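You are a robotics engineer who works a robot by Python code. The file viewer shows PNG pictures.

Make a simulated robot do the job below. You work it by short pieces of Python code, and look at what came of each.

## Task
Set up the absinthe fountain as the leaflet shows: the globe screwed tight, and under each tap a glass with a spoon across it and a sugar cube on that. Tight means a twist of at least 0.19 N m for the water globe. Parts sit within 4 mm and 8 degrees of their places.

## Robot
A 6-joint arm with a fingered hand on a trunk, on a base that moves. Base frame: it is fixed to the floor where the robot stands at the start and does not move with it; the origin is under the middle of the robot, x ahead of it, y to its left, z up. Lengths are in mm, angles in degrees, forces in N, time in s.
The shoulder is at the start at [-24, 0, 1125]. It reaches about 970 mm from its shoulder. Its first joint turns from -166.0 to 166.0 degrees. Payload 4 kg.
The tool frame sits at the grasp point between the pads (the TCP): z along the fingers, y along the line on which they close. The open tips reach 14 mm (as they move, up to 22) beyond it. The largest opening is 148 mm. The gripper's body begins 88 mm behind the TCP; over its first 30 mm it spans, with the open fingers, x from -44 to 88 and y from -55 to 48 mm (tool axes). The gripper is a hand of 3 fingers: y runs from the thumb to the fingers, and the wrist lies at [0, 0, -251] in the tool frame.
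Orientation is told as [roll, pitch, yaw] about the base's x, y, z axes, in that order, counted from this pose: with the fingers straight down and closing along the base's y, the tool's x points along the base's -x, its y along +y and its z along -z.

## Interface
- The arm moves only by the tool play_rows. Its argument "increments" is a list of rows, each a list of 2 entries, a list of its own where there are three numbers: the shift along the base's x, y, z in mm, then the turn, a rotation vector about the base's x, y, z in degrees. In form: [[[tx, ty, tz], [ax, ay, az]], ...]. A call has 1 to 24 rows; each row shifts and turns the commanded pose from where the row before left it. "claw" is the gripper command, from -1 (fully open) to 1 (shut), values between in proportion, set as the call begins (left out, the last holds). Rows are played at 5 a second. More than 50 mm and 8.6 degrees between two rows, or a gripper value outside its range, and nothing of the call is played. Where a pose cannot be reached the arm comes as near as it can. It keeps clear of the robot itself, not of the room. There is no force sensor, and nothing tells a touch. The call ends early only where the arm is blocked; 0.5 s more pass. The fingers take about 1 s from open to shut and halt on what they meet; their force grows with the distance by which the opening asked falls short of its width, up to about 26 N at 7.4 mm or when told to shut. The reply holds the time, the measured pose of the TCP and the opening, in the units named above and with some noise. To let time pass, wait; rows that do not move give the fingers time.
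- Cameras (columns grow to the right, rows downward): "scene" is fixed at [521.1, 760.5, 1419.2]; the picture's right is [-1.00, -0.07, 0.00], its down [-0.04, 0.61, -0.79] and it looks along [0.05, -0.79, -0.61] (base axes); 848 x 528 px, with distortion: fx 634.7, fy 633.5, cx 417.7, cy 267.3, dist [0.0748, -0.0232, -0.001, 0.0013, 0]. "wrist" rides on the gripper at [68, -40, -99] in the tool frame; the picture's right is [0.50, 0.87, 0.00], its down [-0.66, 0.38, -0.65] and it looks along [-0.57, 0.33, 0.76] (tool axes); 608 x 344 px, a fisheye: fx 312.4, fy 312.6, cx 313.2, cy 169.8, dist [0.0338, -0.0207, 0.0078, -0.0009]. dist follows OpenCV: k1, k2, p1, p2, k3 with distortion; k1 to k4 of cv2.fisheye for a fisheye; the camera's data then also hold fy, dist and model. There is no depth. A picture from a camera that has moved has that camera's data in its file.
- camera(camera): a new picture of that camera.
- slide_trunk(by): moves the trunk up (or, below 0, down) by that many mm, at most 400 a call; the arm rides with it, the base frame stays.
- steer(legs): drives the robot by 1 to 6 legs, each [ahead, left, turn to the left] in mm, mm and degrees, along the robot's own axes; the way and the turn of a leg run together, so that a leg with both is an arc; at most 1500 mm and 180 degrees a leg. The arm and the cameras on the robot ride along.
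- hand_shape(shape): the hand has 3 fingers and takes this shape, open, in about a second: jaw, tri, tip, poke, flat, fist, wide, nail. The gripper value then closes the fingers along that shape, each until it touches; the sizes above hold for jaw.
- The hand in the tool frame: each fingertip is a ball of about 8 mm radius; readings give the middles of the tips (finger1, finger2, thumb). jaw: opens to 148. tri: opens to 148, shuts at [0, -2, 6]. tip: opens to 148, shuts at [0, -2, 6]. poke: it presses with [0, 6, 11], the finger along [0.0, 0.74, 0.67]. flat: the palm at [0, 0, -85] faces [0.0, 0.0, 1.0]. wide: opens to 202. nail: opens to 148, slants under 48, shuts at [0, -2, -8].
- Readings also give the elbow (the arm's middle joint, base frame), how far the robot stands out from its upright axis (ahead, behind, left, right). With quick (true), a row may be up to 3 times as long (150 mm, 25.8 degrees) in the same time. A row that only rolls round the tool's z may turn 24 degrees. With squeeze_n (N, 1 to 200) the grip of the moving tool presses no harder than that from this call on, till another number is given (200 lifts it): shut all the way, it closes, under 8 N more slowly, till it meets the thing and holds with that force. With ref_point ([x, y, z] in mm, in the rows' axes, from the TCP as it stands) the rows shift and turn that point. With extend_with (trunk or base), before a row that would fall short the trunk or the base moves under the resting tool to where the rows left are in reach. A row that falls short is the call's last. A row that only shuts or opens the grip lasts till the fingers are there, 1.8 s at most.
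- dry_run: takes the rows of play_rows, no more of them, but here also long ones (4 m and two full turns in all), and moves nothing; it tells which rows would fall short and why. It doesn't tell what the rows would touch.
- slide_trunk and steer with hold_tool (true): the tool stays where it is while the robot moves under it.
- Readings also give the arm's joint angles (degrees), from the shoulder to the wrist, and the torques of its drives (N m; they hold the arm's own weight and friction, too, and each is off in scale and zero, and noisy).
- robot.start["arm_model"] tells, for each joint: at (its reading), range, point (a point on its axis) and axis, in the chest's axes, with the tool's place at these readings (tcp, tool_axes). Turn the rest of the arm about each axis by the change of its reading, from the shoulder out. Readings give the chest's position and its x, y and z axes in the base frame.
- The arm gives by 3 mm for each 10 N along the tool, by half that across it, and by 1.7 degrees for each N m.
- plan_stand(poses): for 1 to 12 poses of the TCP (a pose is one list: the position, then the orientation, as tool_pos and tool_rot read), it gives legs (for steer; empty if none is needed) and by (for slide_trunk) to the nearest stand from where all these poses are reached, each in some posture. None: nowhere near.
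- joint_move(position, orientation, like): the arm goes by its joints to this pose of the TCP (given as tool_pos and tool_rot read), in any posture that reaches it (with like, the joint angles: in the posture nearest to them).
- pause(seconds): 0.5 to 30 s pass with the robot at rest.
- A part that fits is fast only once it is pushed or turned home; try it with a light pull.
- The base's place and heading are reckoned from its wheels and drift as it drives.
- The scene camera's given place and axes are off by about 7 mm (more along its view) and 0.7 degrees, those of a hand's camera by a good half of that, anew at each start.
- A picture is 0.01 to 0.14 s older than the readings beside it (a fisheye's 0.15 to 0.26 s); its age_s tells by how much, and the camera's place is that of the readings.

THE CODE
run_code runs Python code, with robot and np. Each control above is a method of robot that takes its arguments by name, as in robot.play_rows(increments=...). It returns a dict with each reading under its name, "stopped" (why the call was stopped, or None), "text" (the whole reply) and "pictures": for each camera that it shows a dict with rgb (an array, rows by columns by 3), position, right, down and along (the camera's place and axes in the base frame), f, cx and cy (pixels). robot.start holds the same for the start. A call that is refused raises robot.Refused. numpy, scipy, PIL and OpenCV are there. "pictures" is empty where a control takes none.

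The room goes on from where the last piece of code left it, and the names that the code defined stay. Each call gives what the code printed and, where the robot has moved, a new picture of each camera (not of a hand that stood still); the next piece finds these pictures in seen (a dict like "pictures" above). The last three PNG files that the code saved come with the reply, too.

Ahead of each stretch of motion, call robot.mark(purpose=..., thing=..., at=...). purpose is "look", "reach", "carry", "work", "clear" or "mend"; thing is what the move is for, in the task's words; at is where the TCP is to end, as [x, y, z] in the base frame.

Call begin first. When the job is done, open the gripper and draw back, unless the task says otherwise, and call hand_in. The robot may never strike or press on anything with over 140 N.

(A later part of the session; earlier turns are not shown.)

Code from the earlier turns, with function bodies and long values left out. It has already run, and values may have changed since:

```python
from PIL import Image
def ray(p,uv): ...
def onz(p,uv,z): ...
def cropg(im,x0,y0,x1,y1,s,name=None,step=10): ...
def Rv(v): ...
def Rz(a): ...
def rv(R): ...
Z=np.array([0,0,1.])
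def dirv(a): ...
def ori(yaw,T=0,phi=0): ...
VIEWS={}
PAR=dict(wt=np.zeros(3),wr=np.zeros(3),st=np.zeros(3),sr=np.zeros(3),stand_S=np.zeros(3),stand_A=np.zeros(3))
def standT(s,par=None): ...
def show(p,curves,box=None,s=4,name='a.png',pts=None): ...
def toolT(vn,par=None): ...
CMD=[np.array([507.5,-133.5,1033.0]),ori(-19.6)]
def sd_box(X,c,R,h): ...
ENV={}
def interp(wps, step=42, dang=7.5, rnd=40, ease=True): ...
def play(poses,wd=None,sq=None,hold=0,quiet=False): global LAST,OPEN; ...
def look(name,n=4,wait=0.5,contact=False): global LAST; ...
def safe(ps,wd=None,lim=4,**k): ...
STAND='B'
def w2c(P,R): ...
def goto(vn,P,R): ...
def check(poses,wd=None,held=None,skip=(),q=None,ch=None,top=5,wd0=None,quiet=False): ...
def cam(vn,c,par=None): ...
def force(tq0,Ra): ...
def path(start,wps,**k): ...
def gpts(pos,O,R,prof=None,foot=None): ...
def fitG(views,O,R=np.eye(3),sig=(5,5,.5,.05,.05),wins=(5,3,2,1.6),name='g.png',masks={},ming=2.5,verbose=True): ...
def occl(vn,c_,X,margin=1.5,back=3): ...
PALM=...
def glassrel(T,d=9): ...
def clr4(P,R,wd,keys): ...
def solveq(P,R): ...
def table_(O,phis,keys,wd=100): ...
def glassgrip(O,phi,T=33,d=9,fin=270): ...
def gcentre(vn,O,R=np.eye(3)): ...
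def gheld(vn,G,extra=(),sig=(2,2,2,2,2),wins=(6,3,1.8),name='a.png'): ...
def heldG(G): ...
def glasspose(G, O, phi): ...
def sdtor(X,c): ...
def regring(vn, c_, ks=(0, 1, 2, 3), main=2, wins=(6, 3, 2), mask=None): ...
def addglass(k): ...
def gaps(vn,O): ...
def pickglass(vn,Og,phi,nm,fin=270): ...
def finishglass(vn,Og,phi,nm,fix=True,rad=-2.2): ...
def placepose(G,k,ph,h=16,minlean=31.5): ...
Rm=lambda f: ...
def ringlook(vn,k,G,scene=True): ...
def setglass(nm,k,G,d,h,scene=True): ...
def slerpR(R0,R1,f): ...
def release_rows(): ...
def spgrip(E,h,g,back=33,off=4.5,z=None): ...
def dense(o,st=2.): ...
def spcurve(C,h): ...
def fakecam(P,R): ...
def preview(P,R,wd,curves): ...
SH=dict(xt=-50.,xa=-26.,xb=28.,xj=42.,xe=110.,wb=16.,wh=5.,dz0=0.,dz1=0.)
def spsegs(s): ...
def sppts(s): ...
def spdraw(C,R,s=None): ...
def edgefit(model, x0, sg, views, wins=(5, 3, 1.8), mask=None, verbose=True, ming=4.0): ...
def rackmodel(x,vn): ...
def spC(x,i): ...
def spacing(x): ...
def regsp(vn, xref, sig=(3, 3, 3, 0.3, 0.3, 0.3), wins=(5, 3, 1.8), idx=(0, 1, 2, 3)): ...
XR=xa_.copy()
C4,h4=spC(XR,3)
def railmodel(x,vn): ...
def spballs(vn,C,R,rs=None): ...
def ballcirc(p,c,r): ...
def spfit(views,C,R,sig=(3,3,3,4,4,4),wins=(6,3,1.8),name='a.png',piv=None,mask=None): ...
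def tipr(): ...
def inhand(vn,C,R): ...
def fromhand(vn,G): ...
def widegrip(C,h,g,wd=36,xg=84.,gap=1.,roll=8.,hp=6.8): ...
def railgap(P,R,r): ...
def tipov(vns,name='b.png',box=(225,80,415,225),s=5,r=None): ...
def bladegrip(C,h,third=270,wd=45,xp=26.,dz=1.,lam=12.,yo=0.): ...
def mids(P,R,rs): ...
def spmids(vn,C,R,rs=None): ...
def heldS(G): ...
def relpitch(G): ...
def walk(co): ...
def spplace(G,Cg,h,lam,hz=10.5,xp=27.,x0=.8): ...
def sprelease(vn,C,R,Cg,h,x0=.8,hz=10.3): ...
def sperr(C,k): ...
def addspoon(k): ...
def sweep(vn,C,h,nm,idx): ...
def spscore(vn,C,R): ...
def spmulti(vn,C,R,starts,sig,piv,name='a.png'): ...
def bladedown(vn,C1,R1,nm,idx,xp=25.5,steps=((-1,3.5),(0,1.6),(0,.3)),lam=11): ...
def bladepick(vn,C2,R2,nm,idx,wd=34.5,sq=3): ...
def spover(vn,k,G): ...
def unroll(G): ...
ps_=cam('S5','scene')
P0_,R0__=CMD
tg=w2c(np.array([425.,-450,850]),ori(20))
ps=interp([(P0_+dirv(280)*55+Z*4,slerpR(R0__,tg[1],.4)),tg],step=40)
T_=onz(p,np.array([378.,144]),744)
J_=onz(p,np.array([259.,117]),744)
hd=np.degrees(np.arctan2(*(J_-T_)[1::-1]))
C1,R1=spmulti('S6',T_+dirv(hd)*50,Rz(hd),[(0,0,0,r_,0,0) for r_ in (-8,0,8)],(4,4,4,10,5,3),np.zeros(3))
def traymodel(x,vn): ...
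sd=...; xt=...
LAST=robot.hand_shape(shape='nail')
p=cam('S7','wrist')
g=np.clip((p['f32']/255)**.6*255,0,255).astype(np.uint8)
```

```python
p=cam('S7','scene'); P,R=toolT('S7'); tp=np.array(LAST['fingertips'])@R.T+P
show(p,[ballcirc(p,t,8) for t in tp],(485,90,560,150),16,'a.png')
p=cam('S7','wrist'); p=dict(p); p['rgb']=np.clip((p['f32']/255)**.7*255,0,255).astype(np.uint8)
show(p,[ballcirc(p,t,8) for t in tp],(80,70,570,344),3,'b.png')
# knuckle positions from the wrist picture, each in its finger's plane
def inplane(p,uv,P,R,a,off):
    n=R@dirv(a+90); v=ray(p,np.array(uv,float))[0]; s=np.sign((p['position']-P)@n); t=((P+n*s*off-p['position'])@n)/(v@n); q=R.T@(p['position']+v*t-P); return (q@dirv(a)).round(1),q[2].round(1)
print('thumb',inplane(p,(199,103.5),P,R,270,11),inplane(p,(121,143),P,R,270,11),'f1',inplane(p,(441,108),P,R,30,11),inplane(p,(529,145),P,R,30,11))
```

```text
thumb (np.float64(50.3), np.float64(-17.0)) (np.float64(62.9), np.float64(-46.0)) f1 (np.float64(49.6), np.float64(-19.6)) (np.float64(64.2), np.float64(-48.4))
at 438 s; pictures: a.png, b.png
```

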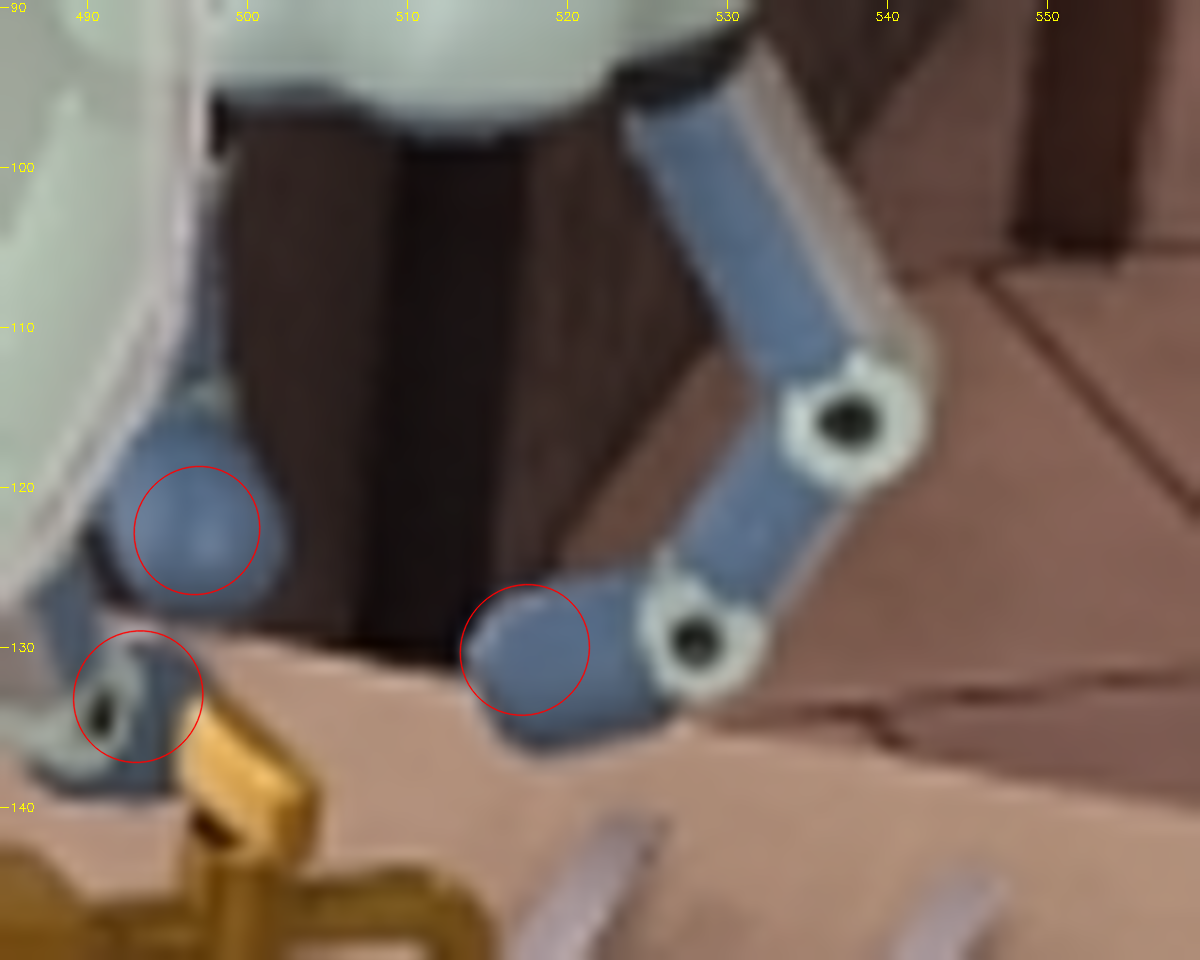

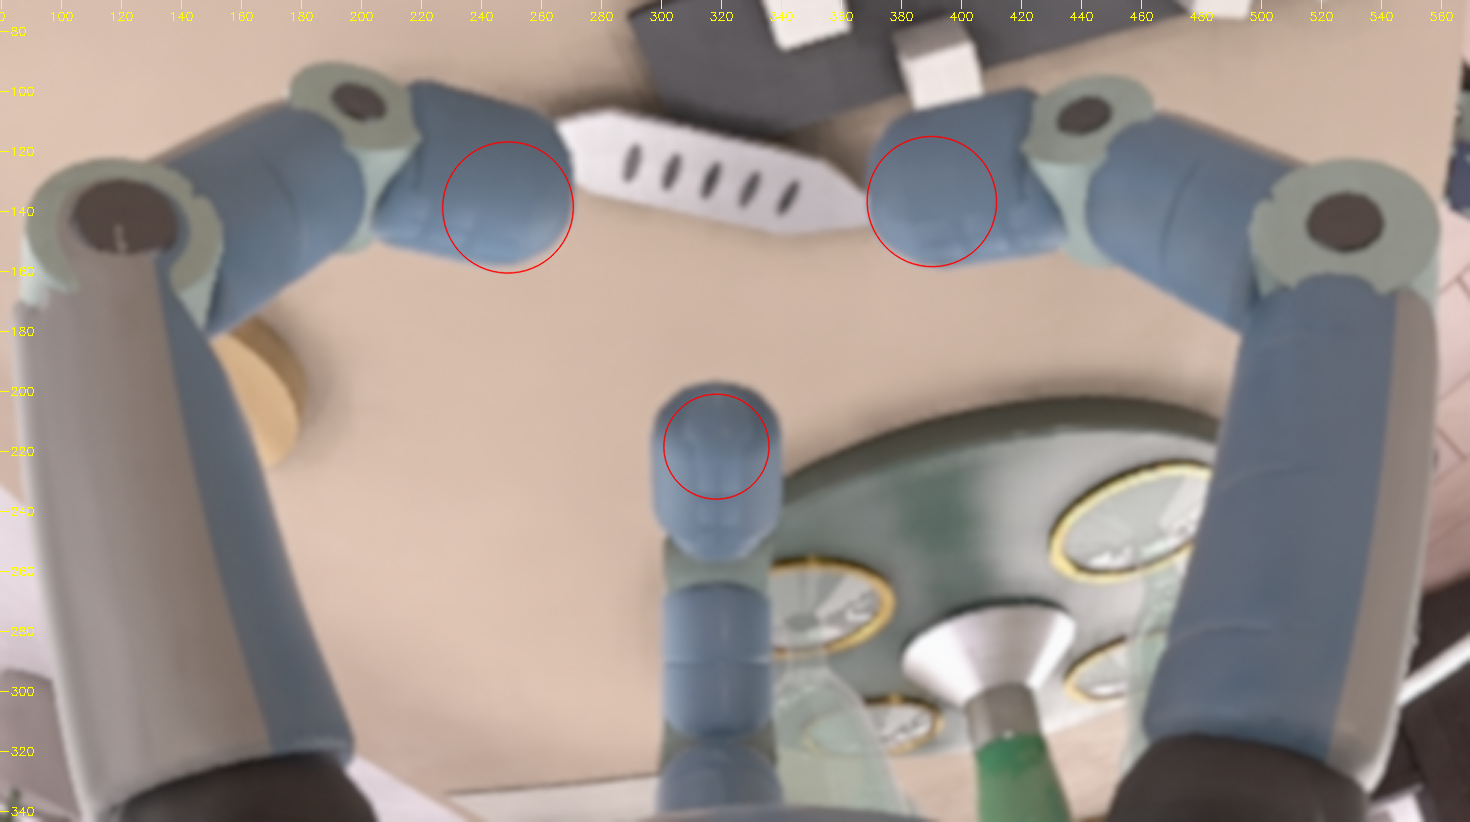

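```python
import itertools
def boxedges(c,R,hs,o,n,inner=True):
    # edges of a box seen from o; fixed choice of edges
    E=[]
    for a_ in range(3):
        b_,c2=[(1,2),(0,2),(0,1)][a_]
        for sb,sc in itertools.product((-1,1),repeat=2):
            v1=(o-(c+R[:,b_]*sb*hs[b_]))@R[:,b_]*sb; v2=(o-(c+R[:,c2]*sc*hs[c2]))@R[:,c2]*sc
            if (v1>0)!=(v2>0) or (inner and v1>0 and v2>0 and min(v1,v2)>.2*np.linalg.norm(o-c)): E.append((a_,b_,c2,sb,sc))
    return E
def boxpts(c,R,hs,E,n):
    Ps=[];Ts=[]
    for a_,b_,c2,sb,sc in E:
        m=n[a_]; q=np.zeros((m,3)); q[:,a_]=np.linspace(-1,1,m+2)[1:-1]*hs[a_]; q[:,b_]=sb*hs[b_]; q[:,c2]=sc*hs[c2]; Ps.append(c+q@R.T); Ts.append(np.tile(R[:,a_],(m,1)))
    return np.vstack(Ps),np.vstack(Ts)
def boxdraw(c,R,hs,o): 
    out=[]
    for a_,b_,c2,sb,sc in boxedges(c,R,hs,o,0):
        q=np.zeros((6,3)); q[:,a_]=np.linspace(-1,1,6)*hs[a_]; q[:,b_]=sb*hs[b_]; q[:,c2]=sc*hs[c2]; out.append(c+q@R.T)
    return out
vs=[('S6','wrist',1),('S2','wrist',1),('S1','wrist',1),('S3','wrist',1),('R22','wrist',1),('R1','wrist',1),('R2','wrist',1)]
def trb(x): return np.array([x[0],x[1],x[6]+x[5]/2]),Rz(x[2]),np.array([x[3],x[4],x[5]/2])
x0=np.array([359.5,-399.5,-19.9,100,22.5,4.,740.4]); EE={vn:boxedges(*trb(x0),cam(vn,c)['position'],0,False) for vn,c,_ in vs}
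xt,sd,uvs=edgefit(lambda x,vn:boxpts(*trb(x),EE[vn],(40,8,1)),x0,[3,3,.5,3,3,2,.5],vs,wins=(5,3,1.8)); print(xt,sd)
TRAY=trb(xt)
p=cam('S6','wrist'); show(p,boxdraw(*TRAY,p['position']),(270,0,560,140),5,'a.png',uvs[0])
C1,R1=spfit([('S6','wrist',1)],C1,R1,sig=(3,3,3,5,3,3),wins=(3,1.8),piv=np.zeros(3),name=None)
print([((TRAY[0]+TRAY[1]@(TRAY[2]*[1,s_,1])-C1)@R1).round(1) for s_ in (1,-1)])
print([(C1+R1@q)[2].round(1) for q in ([-23,16,-2],[32,16,-2],[110,5,-2],[32,-16,-2])])
```

```text
n [68, 51, 54, 41, 33, 22, 36] med [0.11, 0.11, 0.09, 0.13, 0.1, 0.1, 0.11]
[ 358.67 -400.91  -20.12   99.91   21.8     4.6   739.9 ] [0.12 0.09 0.03 0.1  0.1  0.18 0.12]
n [76] med [0.11]
spoon [ 457.02 -406.66  747.14] head -54.88 handle up -1.63 roll -16.93 dx [ 0.64 -1.18 -0.31 -0.01 -0.04 -0.04] +- [0.31 1.09 0.95 0.5  0.9  1.11]
[array([ 8.4, -1.5, -3. ]), array([ 33.3, -35.9, -12.7])]
[np.float64(741.2), np.float64(739.7), np.float64(740.6), np.float64(749.0)]
at 438 s; pictures: a.png
```

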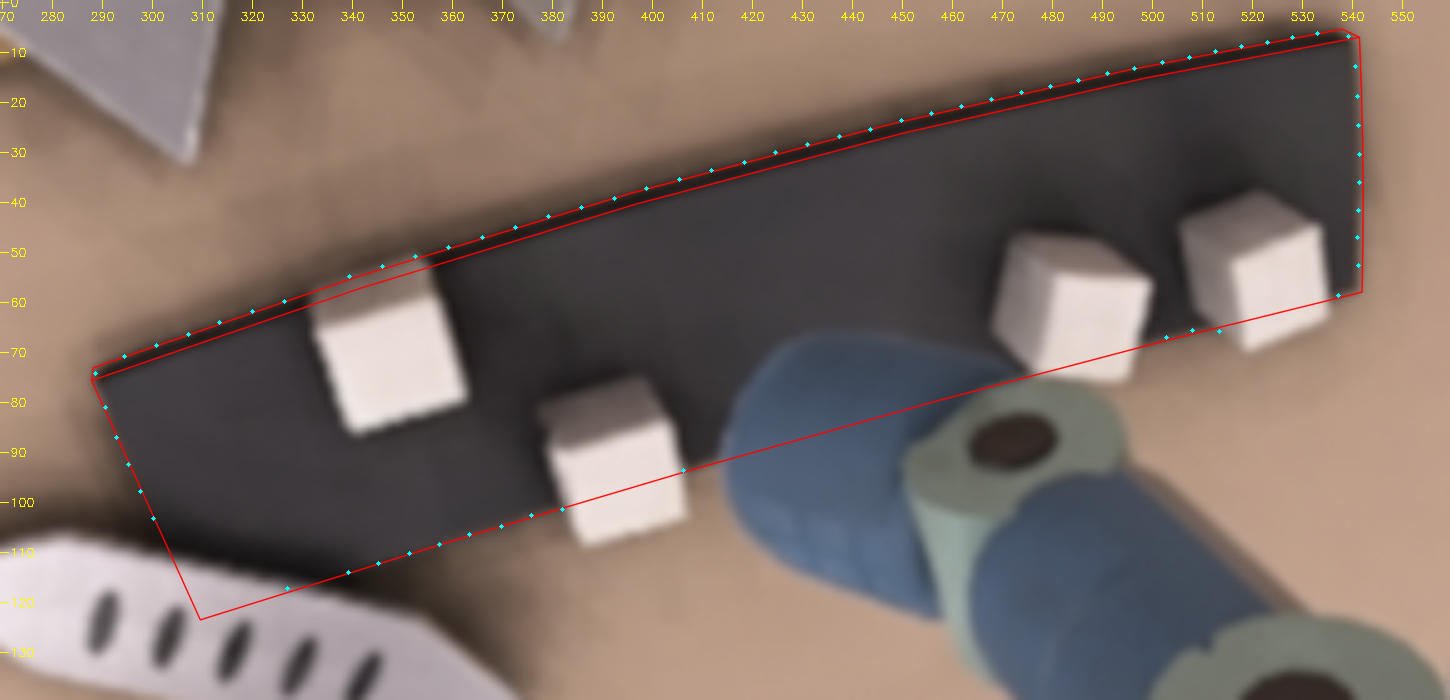

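```python
ZTR=744.5
def cubefit(views,c0,a0,size=None,z0=ZTR,sig=(3,3,8,1.),wins=(4,2.5,1.5),zsig=.01,verbose=True):
    def cb(x): return np.array([x[0],x[1],x[4]+x[3]/2]),Rz(x[2]),np.full(3,x[3]/2)
    x0=np.array([c0[0],c0[1],a0,size or 16.,z0]); sg=[*sig[:3],sig[3] if size is None else .01,zsig]
    for it in range(2):
        EE={vn:boxedges(*cb(x0),cam(vn,c)['position'],0) for vn,c,_ in views}
        x,sd,uvs=edgefit(lambda x,vn:boxpts(*cb(x),EE[vn],(5,5,5)),x0,sg,views,wins=wins if it==0 else wins[1:],verbose=verbose and it==1,ming=3.); x0=x
    return x,cb(x),uvs
p=cam('S6','wrist'); CU={}
for i,tp in enumerate([((333,66),(356,59),(363,79),(340,86)),((379.5,89),(402,83),(407.5,102),(387,108.5)),((481,53),(499.5,56),(495.5,76),(477,74)),((515,52.5),(532.5,45),(535,62),(518.5,69.5))]):
    q=onz(p,np.array(tp,float),ZTR+16); e=q[1]-q[0]+q[2]-q[3]; a0=(np.degrees(np.arctan2(e[1],e[0]))+45)%90-45
    x,cb_,uvs=cubefit([('S6','wrist',1)],q.mean(0),a0); print(i,x); CU[i]=x; ENV['cu%d'%i]=(sd_box,*cb_)
show(p,sum([boxdraw(*ENV['cu%d'%i][1:],p['position']) for i in range(4)],[]),(320,25,550,120),7,'a.png')
ENV['tray']=(sd_box,*TRAY); ENV['spoons']=(sd_box,np.array([361.,-540.,746.]),ENV['spoons'][2],np.array([45.,82.,6.]))
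ENV['rails']=(sd_box,C4*[1,1,0]+dirv(340.1)*75+dirv(250.1)*10+Z*745,Rz(-19.9),np.array([100.,37.5,4.6]))
def nailpts(rs):
    L=[]
    for a,r in zip((30,150,270),rs):
        d=dirv(a); J=[d*36-Z*86,d*(64-(30-r)*.45)-Z*(47.5-(30-r)*.25),d*(r+20)-Z*18.5,d*(r+1.5)-Z*6.5]
        for k in range(3):
            for t in np.linspace(0,1,5)[1:]: L.append([*(J[k]*(1-t)+J[k+1]*t),11.5 if k<2 else 9.5])
    return np.array(L)
def clrn(P,R,rs,keys=None,extra=None,top=5):
    H=np.vstack([nailpts(rs),PALM]+([extra] if extra is not None else [])); X=H[:,:3]@R.T+P; o=[]
    for k,e in ENV.items():
        if keys is None or k in keys: d=e[0](X,*e[1:])-H[:,3]; o.append((round(float(d.min()),1),k,int(d.argmin())))
    return sorted(o)[:top]
def nmids(P,R,rs): return np.array([dirv(a)*r-Z*8 for a,r in zip((30,150,270),rs)])@R.T+P
def nailgrip(C,h,third,wd,xp,zm,lam,roll=0.,yo=0.):
    # zm: world height of the midpoint between the pair's tip middles
    up=np.tan(np.radians(lam))*dirv(h+180)+np.tan(np.radians(roll))*dirv(h+90)
    R=ori(h+{270:90,30:-150}[third],np.degrees(np.arctan(np.linalg.norm(up))),np.degrees(np.arctan2(up[1],up[0]))); r=8+wd/2
    return C*[1,1,0]+dirv(h)*xp+dirv(h+90)*yo+Z*zm+R@dirv(third)*r/2+R[:,2]*8,R
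h1=np.degrees(np.arctan2(R1[1,0],R1[0,0])); CF,RF=C1.copy(),R1.copy()
Pg,Rg=nailgrip(CF,h1,30,46,23.5,739.9+2.3+9.5,8,5.5,yo=-.5)
print(((nmids(Pg,Rg,[31]*3)-CF*[1,1,0]-Z*739.9)@Rz(h1)).round(1).tolist()); print(clrn(Pg,Rg,[31]*3,top=7))
pg=w2c(Pg+Z*25,Rg); ps=interp([(pg[0]+Z*30,slerpR(CMD[1],pg[1],.8)),pg],dang=8.3); qs,e,res=check(ps,70,top=3); print(qs[::3].round(0))
```

```text
n [35] med [0.23]
0 [ 408.21 -436.28  -21.65   16.3   744.5 ]
n [35] med [0.15]
1 [ 393.59 -401.24  -21.3    15.83  744.5 ]
n [43] med [0.12]
2 [ 323.81 -380.35  -37.78   15.83  744.5 ]
n [44] med [0.16]
3 [ 293.3  -367.77  -12.62   15.73  744.5 ]
[[69.6, -0.2, 18.2], [23.3, -27.2, 14.3], [23.7, 26.2, 9.3]]
[(-1.5, 'table', 35), (-1.2, 'tray', 23), (1.5, 'cu0', 19), (24.3, 'spoons', 19), (29.7, 'cu1', 18), (46.0, 'rails', 19), (78.6, 'base', 27)]
n 18 ikerr 556.9 qend [  22.   52.    0.   88.   -9.   27. -172.] maxdq [1. 1. 0. 1. 1. 2. 4.] min|J6| 27.0
  clear [('table', (8.5, 17, 35)), ('cu0', (8.9, 17, 22)), ('tray', (10.8, 17, 23))]
[[  31.   43.    0.   89.    6.   41. -164.]
 [  29.   45.    0.   88.    3.   41. -172.]
 [  27.   46.    0.   87.   -1.   40. -172.]
 [  25.   48.    0.   86.   -4.   38. -172.]
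 [  23.   49.    0.   86.   -7.   36. -172.]
 [  22.   50.    0.   87.   -9.   32. -172.]
 [  22.   52.    0.   88.   -9.   27. -172.]]
at 438 s; pictures: a.png
```

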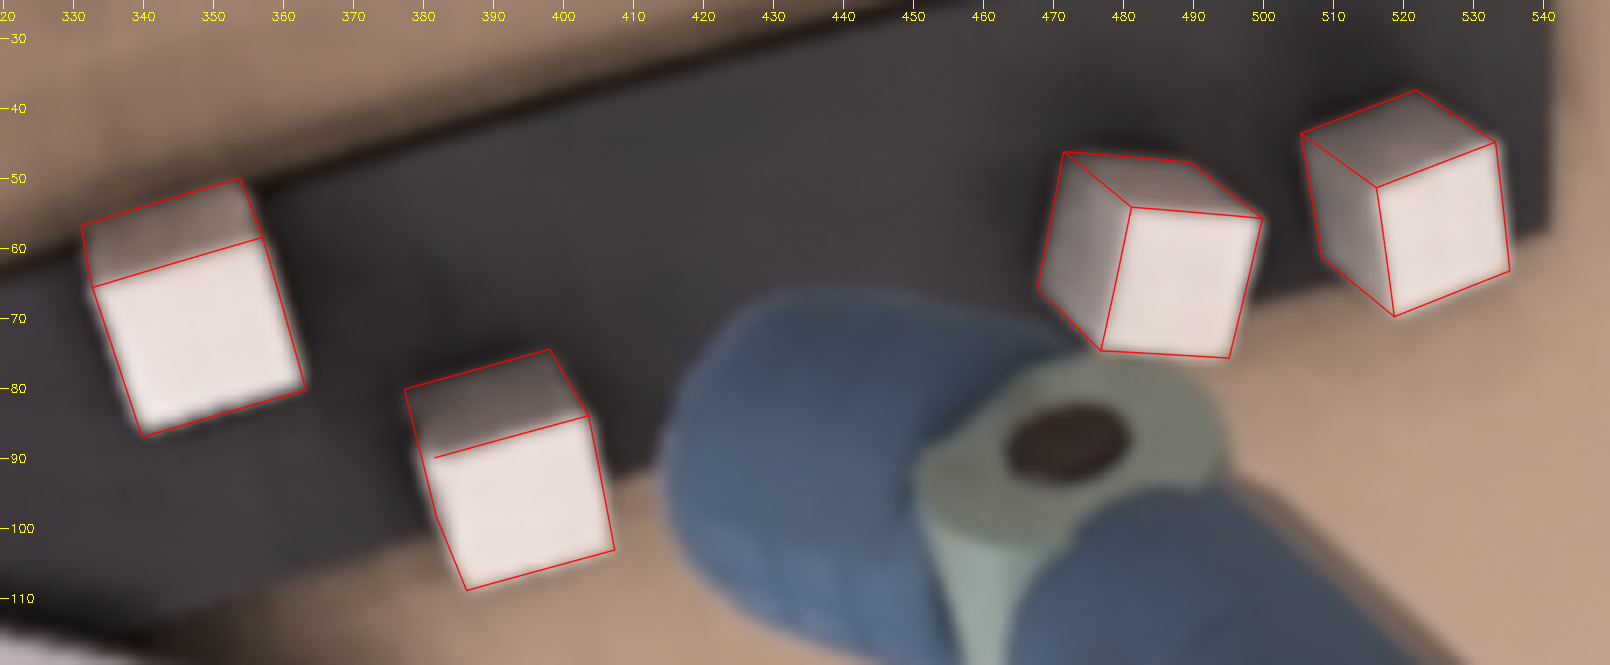

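```python
for dy in (0,-3,-6):
    Pg,Rg=nailgrip(CF,h1+dy,270,46,23.5,739.9+2.3+9.5,8,5.5,yo=-.5-23.5*np.sin(np.radians(dy)))
    print(dy,((nmids(Pg,Rg,[31]*3)-CF*[1,1,0]-Z*739.9)@Rz(h1)).round(1).tolist()); print(clrn(Pg,Rg,[31]*3,top=4))
    pg=w2c(Pg,Rg); ps=interp([(pg[0]+Z*40,pg[1]),pg],dang=8.3); qs,e,res=check(ps,46,top=1); print(qs[:,6].round(0))
```

```text
0 [[23.3, -27.2, 14.3], [23.7, 26.2, 9.3], [69.6, -0.2, 18.2]]
[(-1.5, 'table', 23), (-1.2, 'tray', 11), (1.5, 'cu0', 7), (24.3, 'spoons', 7)]
n 5 ikerr 0.2 qend [  22.   55.    0.   86.  -10.   25. -158.] maxdq [3. 4. 0. 2. 6. 5. 3.] min|J6| 25.0
  clear [('table', (-14.7, 4, 23))]
[-164. -164. -162. -160. -158. -158.]
-3 [[21.9, -27.2, 14.3], [25.1, 26.2, 9.3], [69.5, -2.6, 18.2]]
[(-1.5, 'table', 23), (-1.2, 'tray', 11), (0.1, 'cu0', 7), (26.0, 'spoons', 7)]
n 4 ikerr 0.1 qend [  22.   55.    0.   86.  -11.   26. -154.] maxdq [4. 4. 0. 2. 8. 6. 4.] min|J6| 26.0
  clear [('table', (-14.7, 3, 23))]
[-164. -163. -158. -155. -154.]
-6 [[20.6, -27.1, 14.3], [26.5, 26.0, 9.3], [69.4, -5.0, 18.2]]
[(-1.5, 'table', 23), (-1.2, 'cu0', 7), (-1.2, 'tray', 11), (25.6, 'cu1', 6)]
n 4 ikerr 0.1 qend [  22.   55.    0.   86.  -11.   27. -151.] maxdq [4. 5. 0. 2. 8. 5. 6.] min|J6| 27.0
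  clear [('table', (-14.7, 3, 23))]
[-164. -162. -156. -151. -151.]
at 438 s; pictures: none, as the robot has not moved
```

```python
Pg,Rg=nailgrip(CF,h1,270,44,24,739.9+2.3+9.5,8,5.5,yo=-.5)
pg=goto('S6',Pg+Z*14,Rg); ps=interp([(pg[0]+Z*28,pg[1]),pg],step=30); qs,e,res=check(ps,44,top=2)
robot.mark(purpose='mend',thing='spoon',at=[float(v) for v in pg[0]])
play(ps); look('S8',n=10)
def regtray(vn,wins=(5,3,1.8),sig=(2,2,2,.2,.2,.2),cubes=(0,1,2,3),spoons=(0,1)):
    PAR['e_'+vn]=np.zeros(6); P0=toolT(vn)[0]; o=cam(vn,'wrist')['position']; L=[boxpts(*TRAY,boxedges(*TRAY,o,0,False),(40,8,1))]
    for i in cubes: b_=ENV['cu%d'%i][1:]; L.append(boxpts(*b_,boxedges(*b_,o,0),(4,4,4)))
    for i in spoons: P_,T_=sppts(SH); c_,h_=spC(XR,i); L.append((c_+P_@Rz(h_).T,T_@Rz(h_).T))
    X=np.vstack([l_[0] for l_ in L]); T=np.vstack([l_[1] for l_ in L])
    def m(x,vn_): Ri=Rv(x[3:]).T; return (X-P0-x[:3])@Ri.T+P0,T@Ri.T
    x,sd,uv=edgefit(m,np.zeros(6),sig,[(vn,'wrist',1)],wins=wins); Rs,ts=standT(STAND); PAR['e_'+vn]=np.r_[Rs.T@x[:3],Rs.T@x[3:]]; print(vn,'view off',x,'+-',sd)
_occl_jaw=occl
def occl(vn,c_,X,margin=1.5,back=3):
    L=VIEWS[vn].get('last',{})
    if L.get('shape')!='nail': return _occl_jaw(vn,c_,X,margin,back)
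    P,R=toolT(vn); H=nailpts(np.linalg.norm(np.array(L['fingertips'])[:,:2],axis=1)); H=np.vstack([H,(H[1:]+H[:-1])[np.arange(35)%12!=11]/2]); Cc=H[:,:3]@R.T+P
    o=cam(vn,c_)['position']; d=X-o; Ln=np.linalg.norm(d,axis=1); d=d/Ln[:,None]; t=d@(Cc-o).T; dist=np.sqrt(np.maximum(((Cc-o)**2).sum(1)-t**2,0))
    return ((dist<H[:,3]+margin)&(t<Ln[:,None]+back)).any(1)
regtray('S8')
C1,R1=spmulti('S8',CF,RF,[(0,0,0,0,0,0)],(3,3,3,5,3,3),np.zeros(3))
def nrel(vn,C,R,z0=739.9):
    P,Rt=toolT(vn); m=np.array(VIEWS[vn]['last']['fingertips'])@Rt.T+P; h_=np.degrees(np.arctan2(R[1,0],R[0,0])); n_=nmids(P,Rt,np.linalg.norm(np.array(VIEWS[vn]['last']['fingertips'])[:,:2],axis=1))
    print('middles, level frame',((n_-C*[1,1,0]-Z*z0)@Rz(h_)).round(1).tolist(),'read, spoon frame',((m-C)@R).round(1).tolist())
nrel('S8',C1,R1); print([(C1+R1@q)[2].round(1) for q in ([-23,16,-2],[32,16,-2],[110,5,-2],[32,-16,-2])])
```

```text
n 5 ikerr 0.2 qend [  22.   53.    0.   88.  -11.   26. -157.] maxdq [3. 3. 0. 1. 6. 4. 3.] min|J6| 26.0
  clear [('table', (-0.9, 4, 23)), ('tray', (-0.4, 4, 11))]
t 439.2 pos [479.8, -439.5, 759.4] err [ 0.98 -0.35  1.15] [ 0.68 -0.06 -0.51] w 43.1 q [22.0, 53.2, 0.0, 87.1, -9.5, 26.5, -158.0] 
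   tq [1.17, -22.67, -0.67, -6.12, -0.13, -0.08, -0.03] tips [[26.0, 15.1, -7.9], [-25.9, 15.0, -8.2], [-0.4, -29.6, -8.0]]
S8 P [ 479.9  -439.45  759.89] read-Pm [-0.01  0.17 -0.21] Pm-cmd-b [-1.31 -0.72  0.05] rot-cmd [ 0.67 -0.06 -0.53] w 43.1
n [73] med [0.18]
S8 view off [-0.95 -1.19  1.58 -0.14 -0.04 -0.09] +- [0.11 0.14 0.34 0.14 0.15 0.06]
score (np.int64(70), np.int64(87))
n [75] med [0.17]
spoon [ 457.92 -406.78  747.24] head -54.27 handle up -3.17 roll -19.4 dx [ 0.05 -0.03  0.05 -0.11  0.07  0.08] +- [0.21 0.17 0.19 0.32 0.27 0.27]
middles, level frame [[22.1, -27.2, 29.8], [23.2, 24.5, 25.0], [66.8, -1.6, 33.6]] read, spoon frame [[20.8, -33.5, 13.1], [22.1, 16.7, 26.1], [65.3, -11.1, 27.7]]
[np.float64(741.3), np.float64(738.3), np.float64(737.6), np.float64(748.9)]
at 440 s; pictures: scene, wrist, a.png
```

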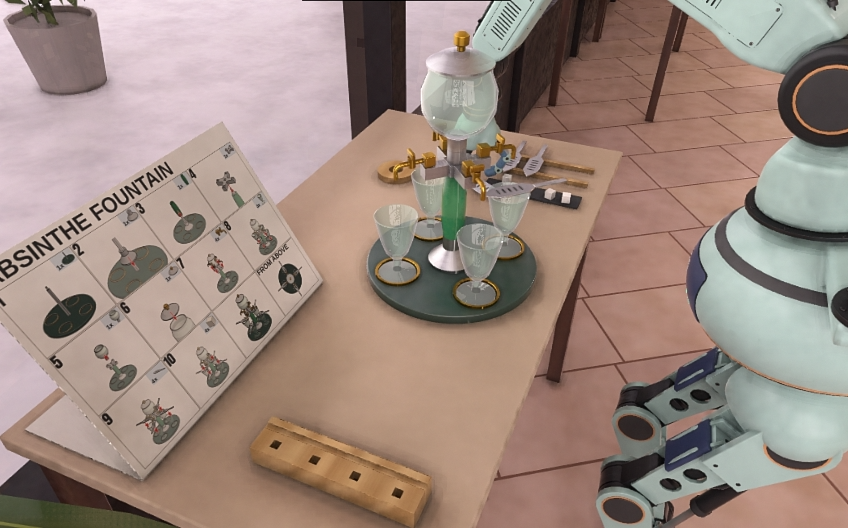

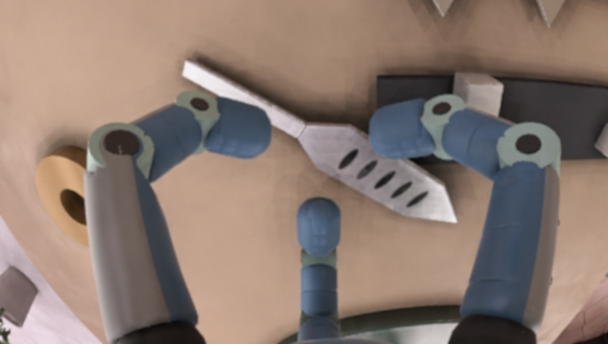

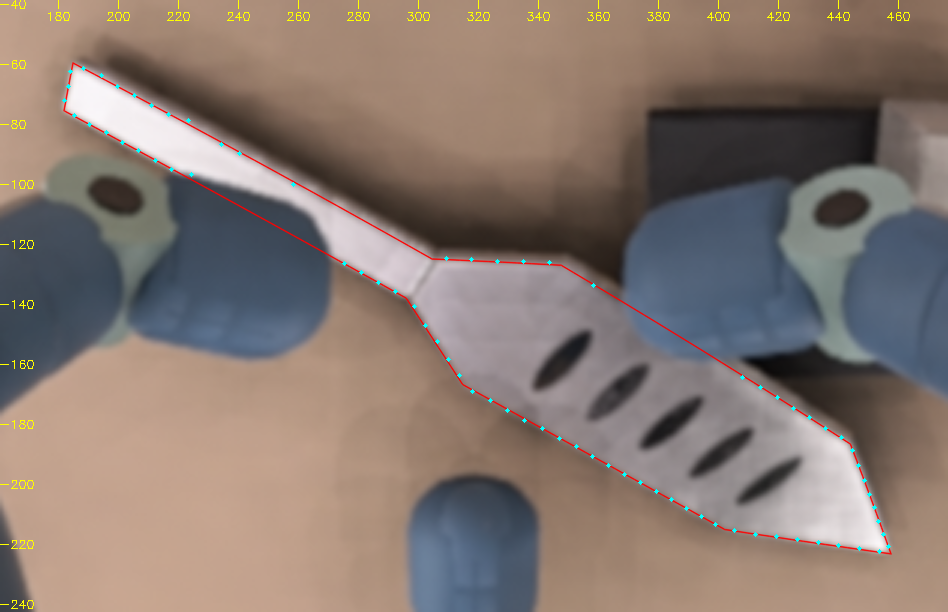

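```python
import inspect,time
print(C1,h1,R1 if 'R1' in globals() else None)
Pg,Rg=nailgrip(C1,h1,270,44,24,739.9+2.3+9.5,8,5.5,yo=-.5)
P8,R8=toolT('S8'); print(P8,Pg,Pg-P8,rv(Rg@R8.T))
p=cam('S8','wrist')
cur=spdraw(C1,R1)+[m[None] for m in nmids(Pg,Rg,[30,30,30])]+[m[None] for m in nmids(P8,R8,[30,30,30])]
show(p,cur,box=[100,0,560,344],s=3,name='a.png')
Image.fromarray(cropg(p['rgb'],100,0,560,344,3)).save('b.png')
Image.fromarray(cam('S8','scene')['rgb']).save('c.png')
print({k:v for k,v in LAST.items() if k not in('pictures','text')})
```

```text
[ 457.92 -406.78  747.24] -54.88160573852321 [[ 0.58  0.75  0.3 ]
 [-0.81  0.57  0.15]
 [-0.06 -0.33  0.94]]
[ 478.7  -439.42  761.47] [ 479.96 -440.14  745.89] [  1.26  -0.72 -15.58] [-0.01  0.11  0.18]
{'stopped': None, 'clock': 439.7, 'tool_pos': [479.5, -439.5, 759.7], 'tool_rot': [-7.9, 5.2, 34.6], 'width': 43.1, 'shape': 'nail', 'fingertips': [[26.0, 15.1, -7.9], [-25.9, 15.0, -8.2], [-0.4, -29.6, -8.0]], 'joint angles': [22.0, 53.2, 0.0, 87.2, -9.5, 26.4, -158.0], 'joint torques': [0.93, -22.71, -0.47, -5.78, -0.08, 0.01, -0.09], 'elbow': [322.4, -244.0, 1277.1], 'trunk travel left (down, up)': [-275.0, 42.0], 'robot x, y, heading': [83.2, -25.8, -19.9], 'stands out': [576.0, 278.0, 357.0, 343.0], 'chest position': [34.9, -10.7, 1129.2], 'chest axes': [[0.9334, -0.3336, -0.1322], [0.3365, 0.9417, 0.0], [0.1245, -0.0445, 0.9912]]}
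at 440 s; pictures: a.png, b.png, c.png
```

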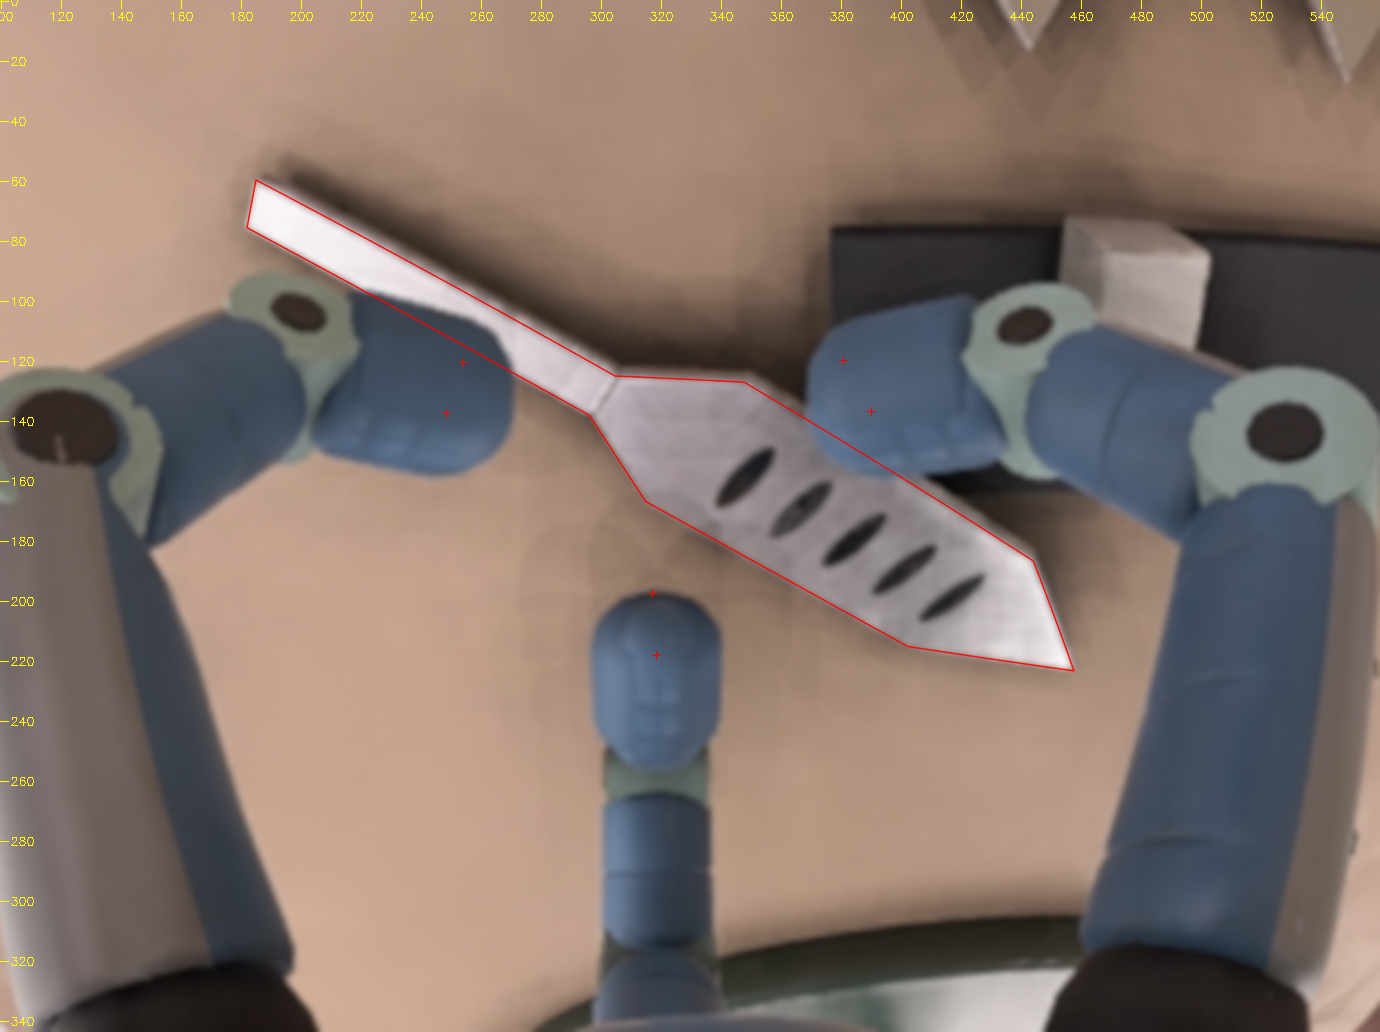

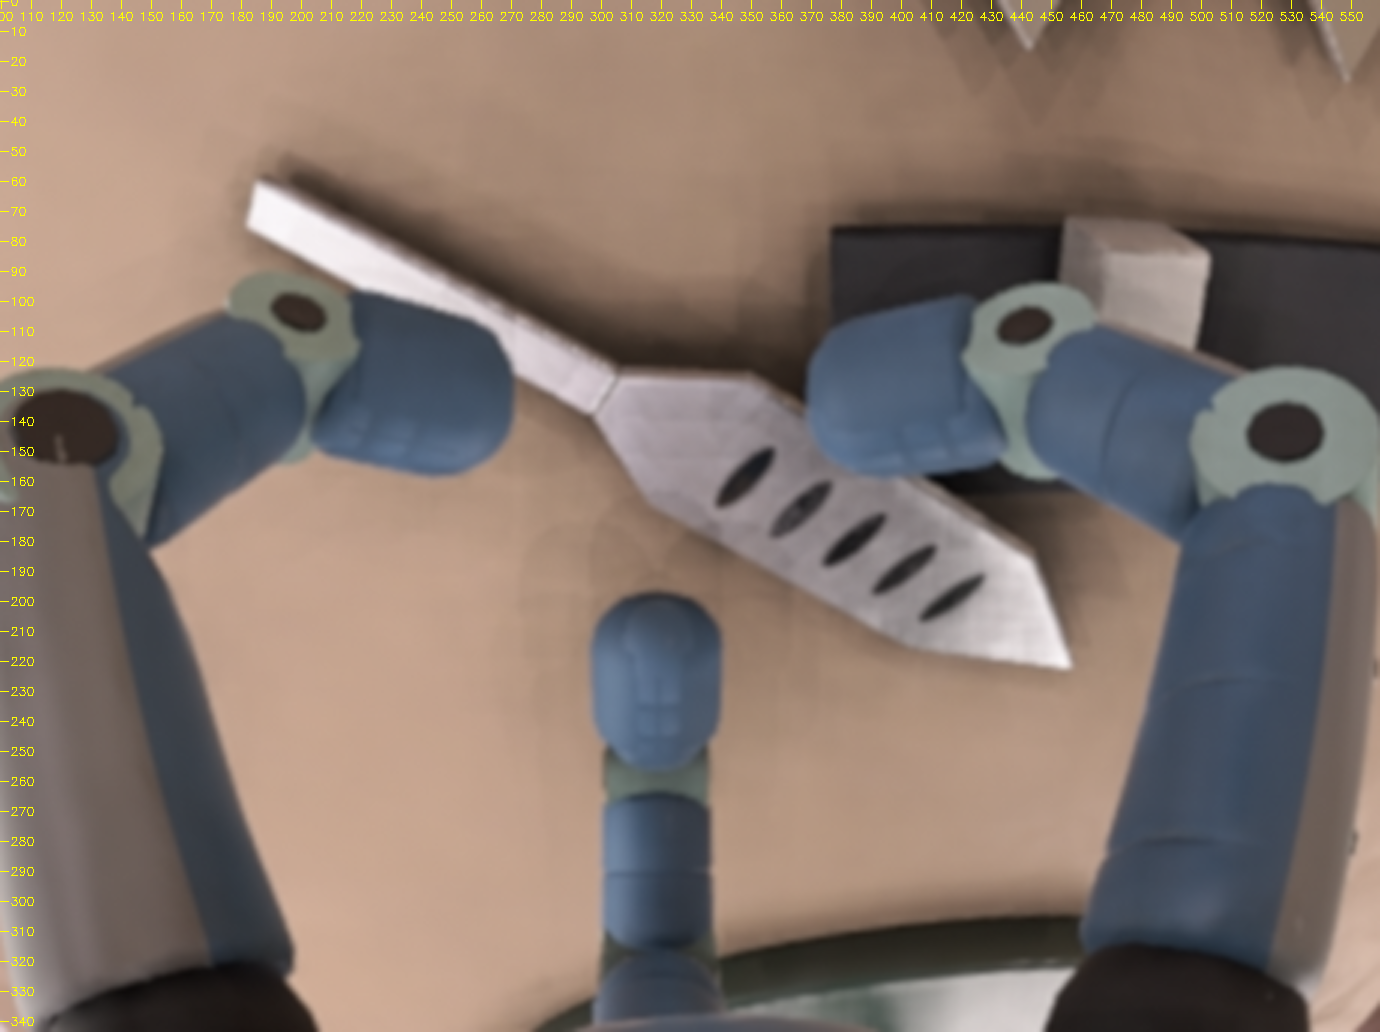

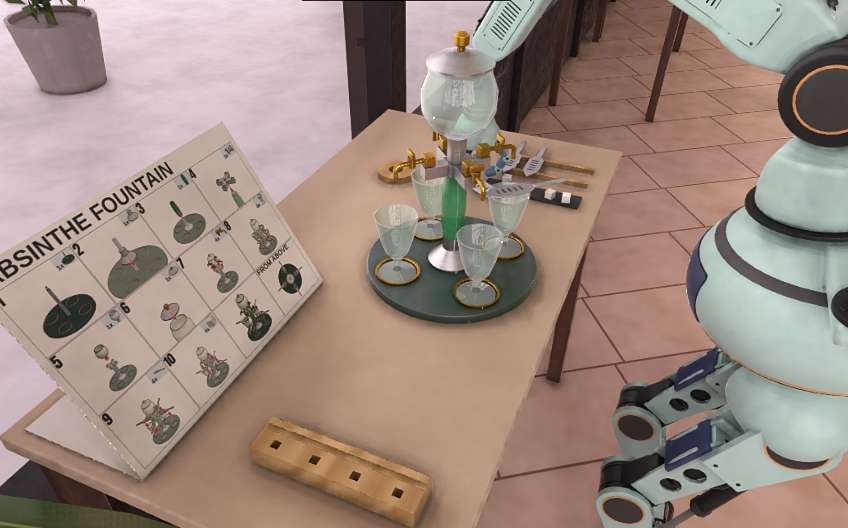

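```python
tq0=np.array(LAST['joint torques'])
Pc,Rc=goto('S8',Pg,Rg)
robot.mark(purpose='mend',thing='fallen spoon',at=[float(x) for x in Pc])
ps=path(CMD,[(Pc,Rc)],vmax=6) if False else [(CMD[0]+(Pc-CMD[0])*t,slerpR(CMD[1],Rc,t)) for t in (.4,.72,.9,1.)]
r=play(ps)
v=look('S9',wait=0.5)
print(force(tq0,np.eye(3)),LAST['fingertips'])
regtray('S9'); nrel('S9',C1,R1)
p=cam('S9','wrist')
show(p,spdraw(C1,R1),box=[100,0,560,344],s=3,name='a.png');
```

```text
t 441.0 pos [481.6, -439.4, 745.5] err [1.52 0.47 2.82] [ 0.36 -0.04 -0.37] w 43.4 q [21.8, 55.3, 0.0, 85.9, -10.5, 25.6, -157.2] 
   tq [0.33, -21.62, -0.35, -5.88, -0.01, 0.0, -0.03] tips [[26.7, 15.2, -9.3], [-25.9, 15.0, -8.2], [-0.4, -29.6, -8.0]]
S9 P [ 481.57 -439.57  745.51] read-Pm [ 0.15  0.23 -0.04] Pm-cmd-b [-0.73  0.15  1.77] rot-cmd [ 0.32 -0.05 -0.36] w 42.9
[-0.42 -0.   -0.63] [[26.1, 15.1, -8.3], [-25.9, 15.0, -8.2], [-0.4, -29.6, -8.0]]
n [59] med [0.17]
S9 view off [-0.84 -1.78  1.   -0.05 -0.04 -0.03] +- [0.13 0.19 0.33 0.13 0.15 0.09]
middles, level frame [[23.8, -26.4, 14.9], [24.7, 25.4, 9.8], [68.4, -0.4, 18.7]] read, spoon frame [[23.3, -27.9, -0.1], [24.4, 22.6, 12.3], [67.7, -5.0, 14.2]]
at 441 s; pictures: scene, wrist, a.png
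```

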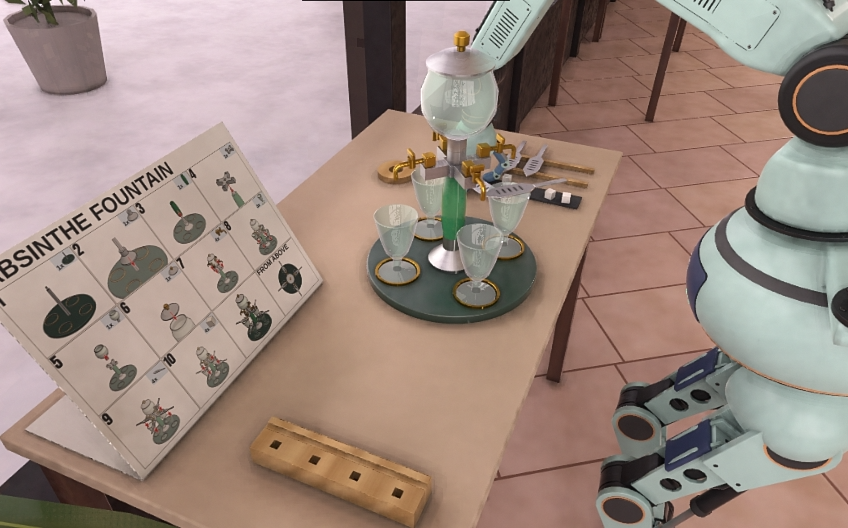

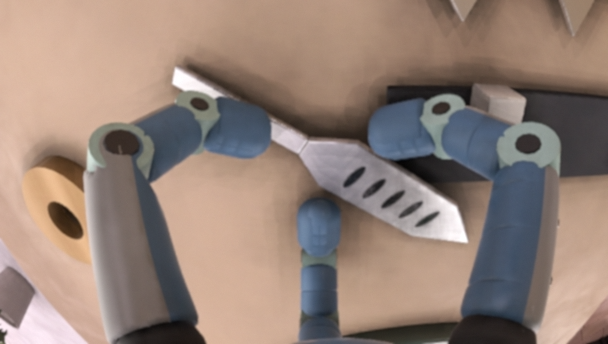

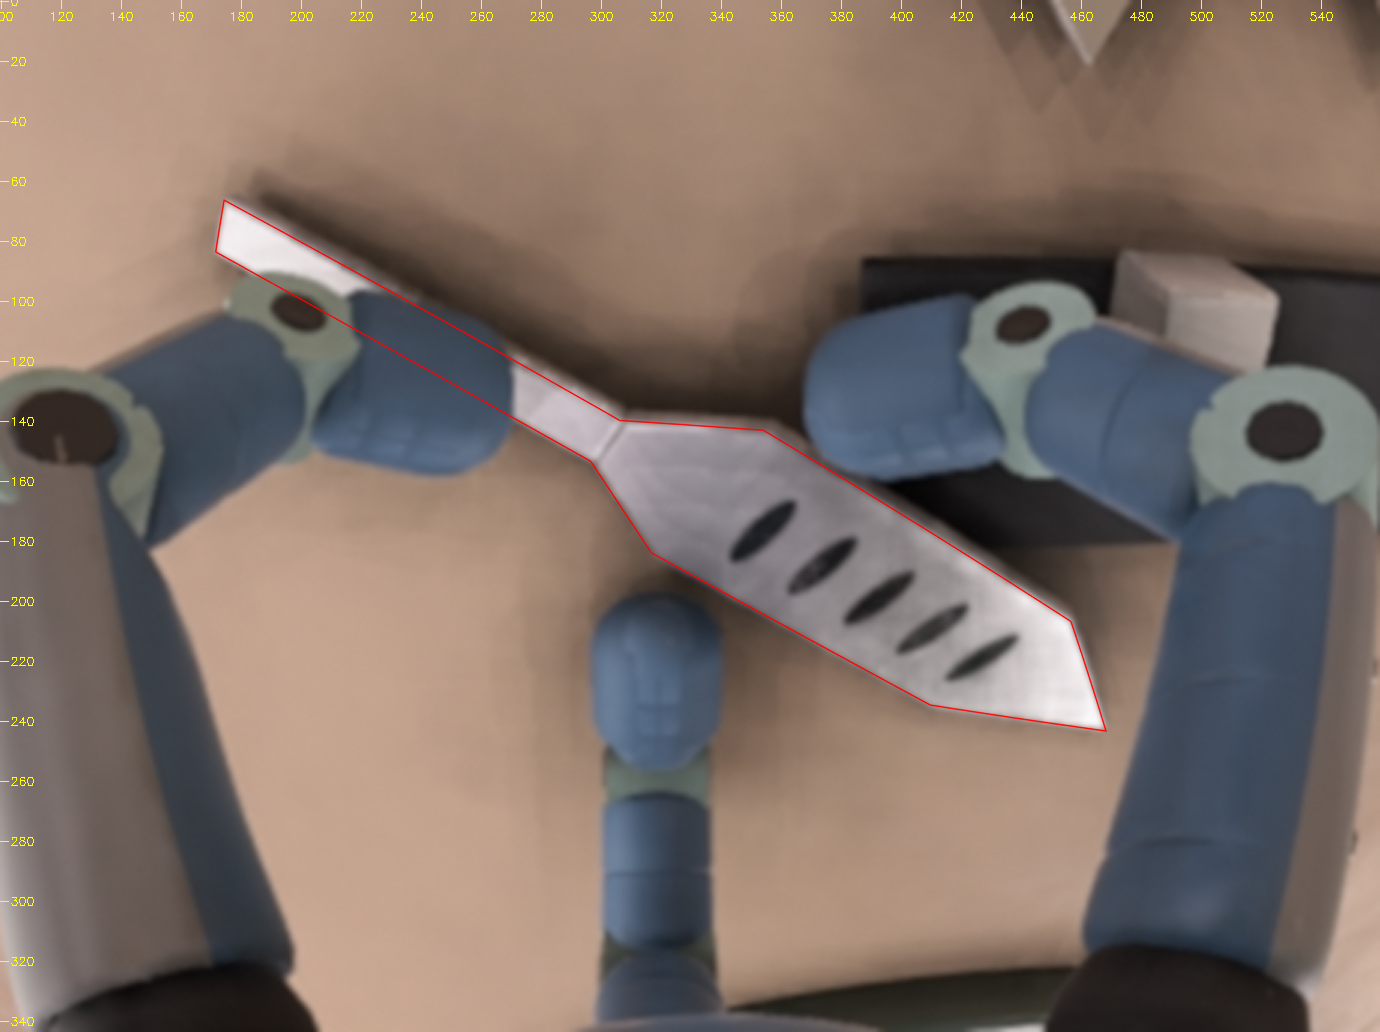

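```python
r=play([(CMD[0]-Z*1.2,CMD[1])],hold=1)
print(force(tq0,np.eye(3)))
r=play([tuple(CMD)],wd=22,sq=5,hold=2)
v=look('S10',wait=0.5)
print(force(tq0,np.eye(3)),LAST['fingertips'])
regtray('S10'); nrel('S10',C1,R1)
p=cam('S10','wrist')
show(p,spdraw(C1,R1),box=[100,0,560,344],s=3,name='a.png');
```

```text
t 442.1 pos [481.3, -439.0, 745.6] err [1.22 0.87 4.12] [ 0.24  0.13 -0.47] w 42.9 q [21.8, 55.2, 0.0, 85.9, -10.7, 25.7, -157.0] 
   tq [0.7, -20.27, -0.27, -5.78, 0.01, -0.05, -0.04] tips [[26.1, 14.4, -9.1], [-25.9, 15.0, -8.2], [-0.4, -29.6, -8.0]]
[ 1.46 -1.17 -4.58]
t 447.7 pos [482.3, -439.7, 743.8] err [2.22 0.17 2.32] [ 0.28 -0.09 -0.26] w 33.9 q [21.8, 55.4, 0.0, 86.0, -10.5, 25.4, -157.2] 
   tq [0.94, -22.95, -0.56, -5.4, -0.03, -0.05, -0.1] tips [[20.8, 9.5, -9.2], [-21.9, 11.8, -9.0], [-0.5, -21.6, -10.3]]
S10 P [ 481.69 -440.28  743.56] read-Pm [0.78 0.84 0.03] Pm-cmd-b [-0.56 -0.87  0.7 ] rot-cmd [ 0.31 -0.08 -0.28] w 33.9
[ 0.6  -0.16 -0.61] [[20.8, 9.5, -9.2], [-21.9, 11.8, -9.0], [-0.5, -21.6, -10.3]]
n [59] med [0.17]
S10 view off [-1.03 -0.86  0.87 -0.06  0.05 -0.08] +- [0.2  0.24 0.47 0.14 0.16 0.09]
middles, level frame [[27.3, -20.0, 12.8], [26.9, 21.1, 8.5], [60.3, -0.3, 15.5]] read, spoon frame [[28.6, -22.5, 1.1], [27.2, 19.1, 10.7], [59.3, -4.1, 13.0]]
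at 449 s; pictures: scene, wrist, a.png
```

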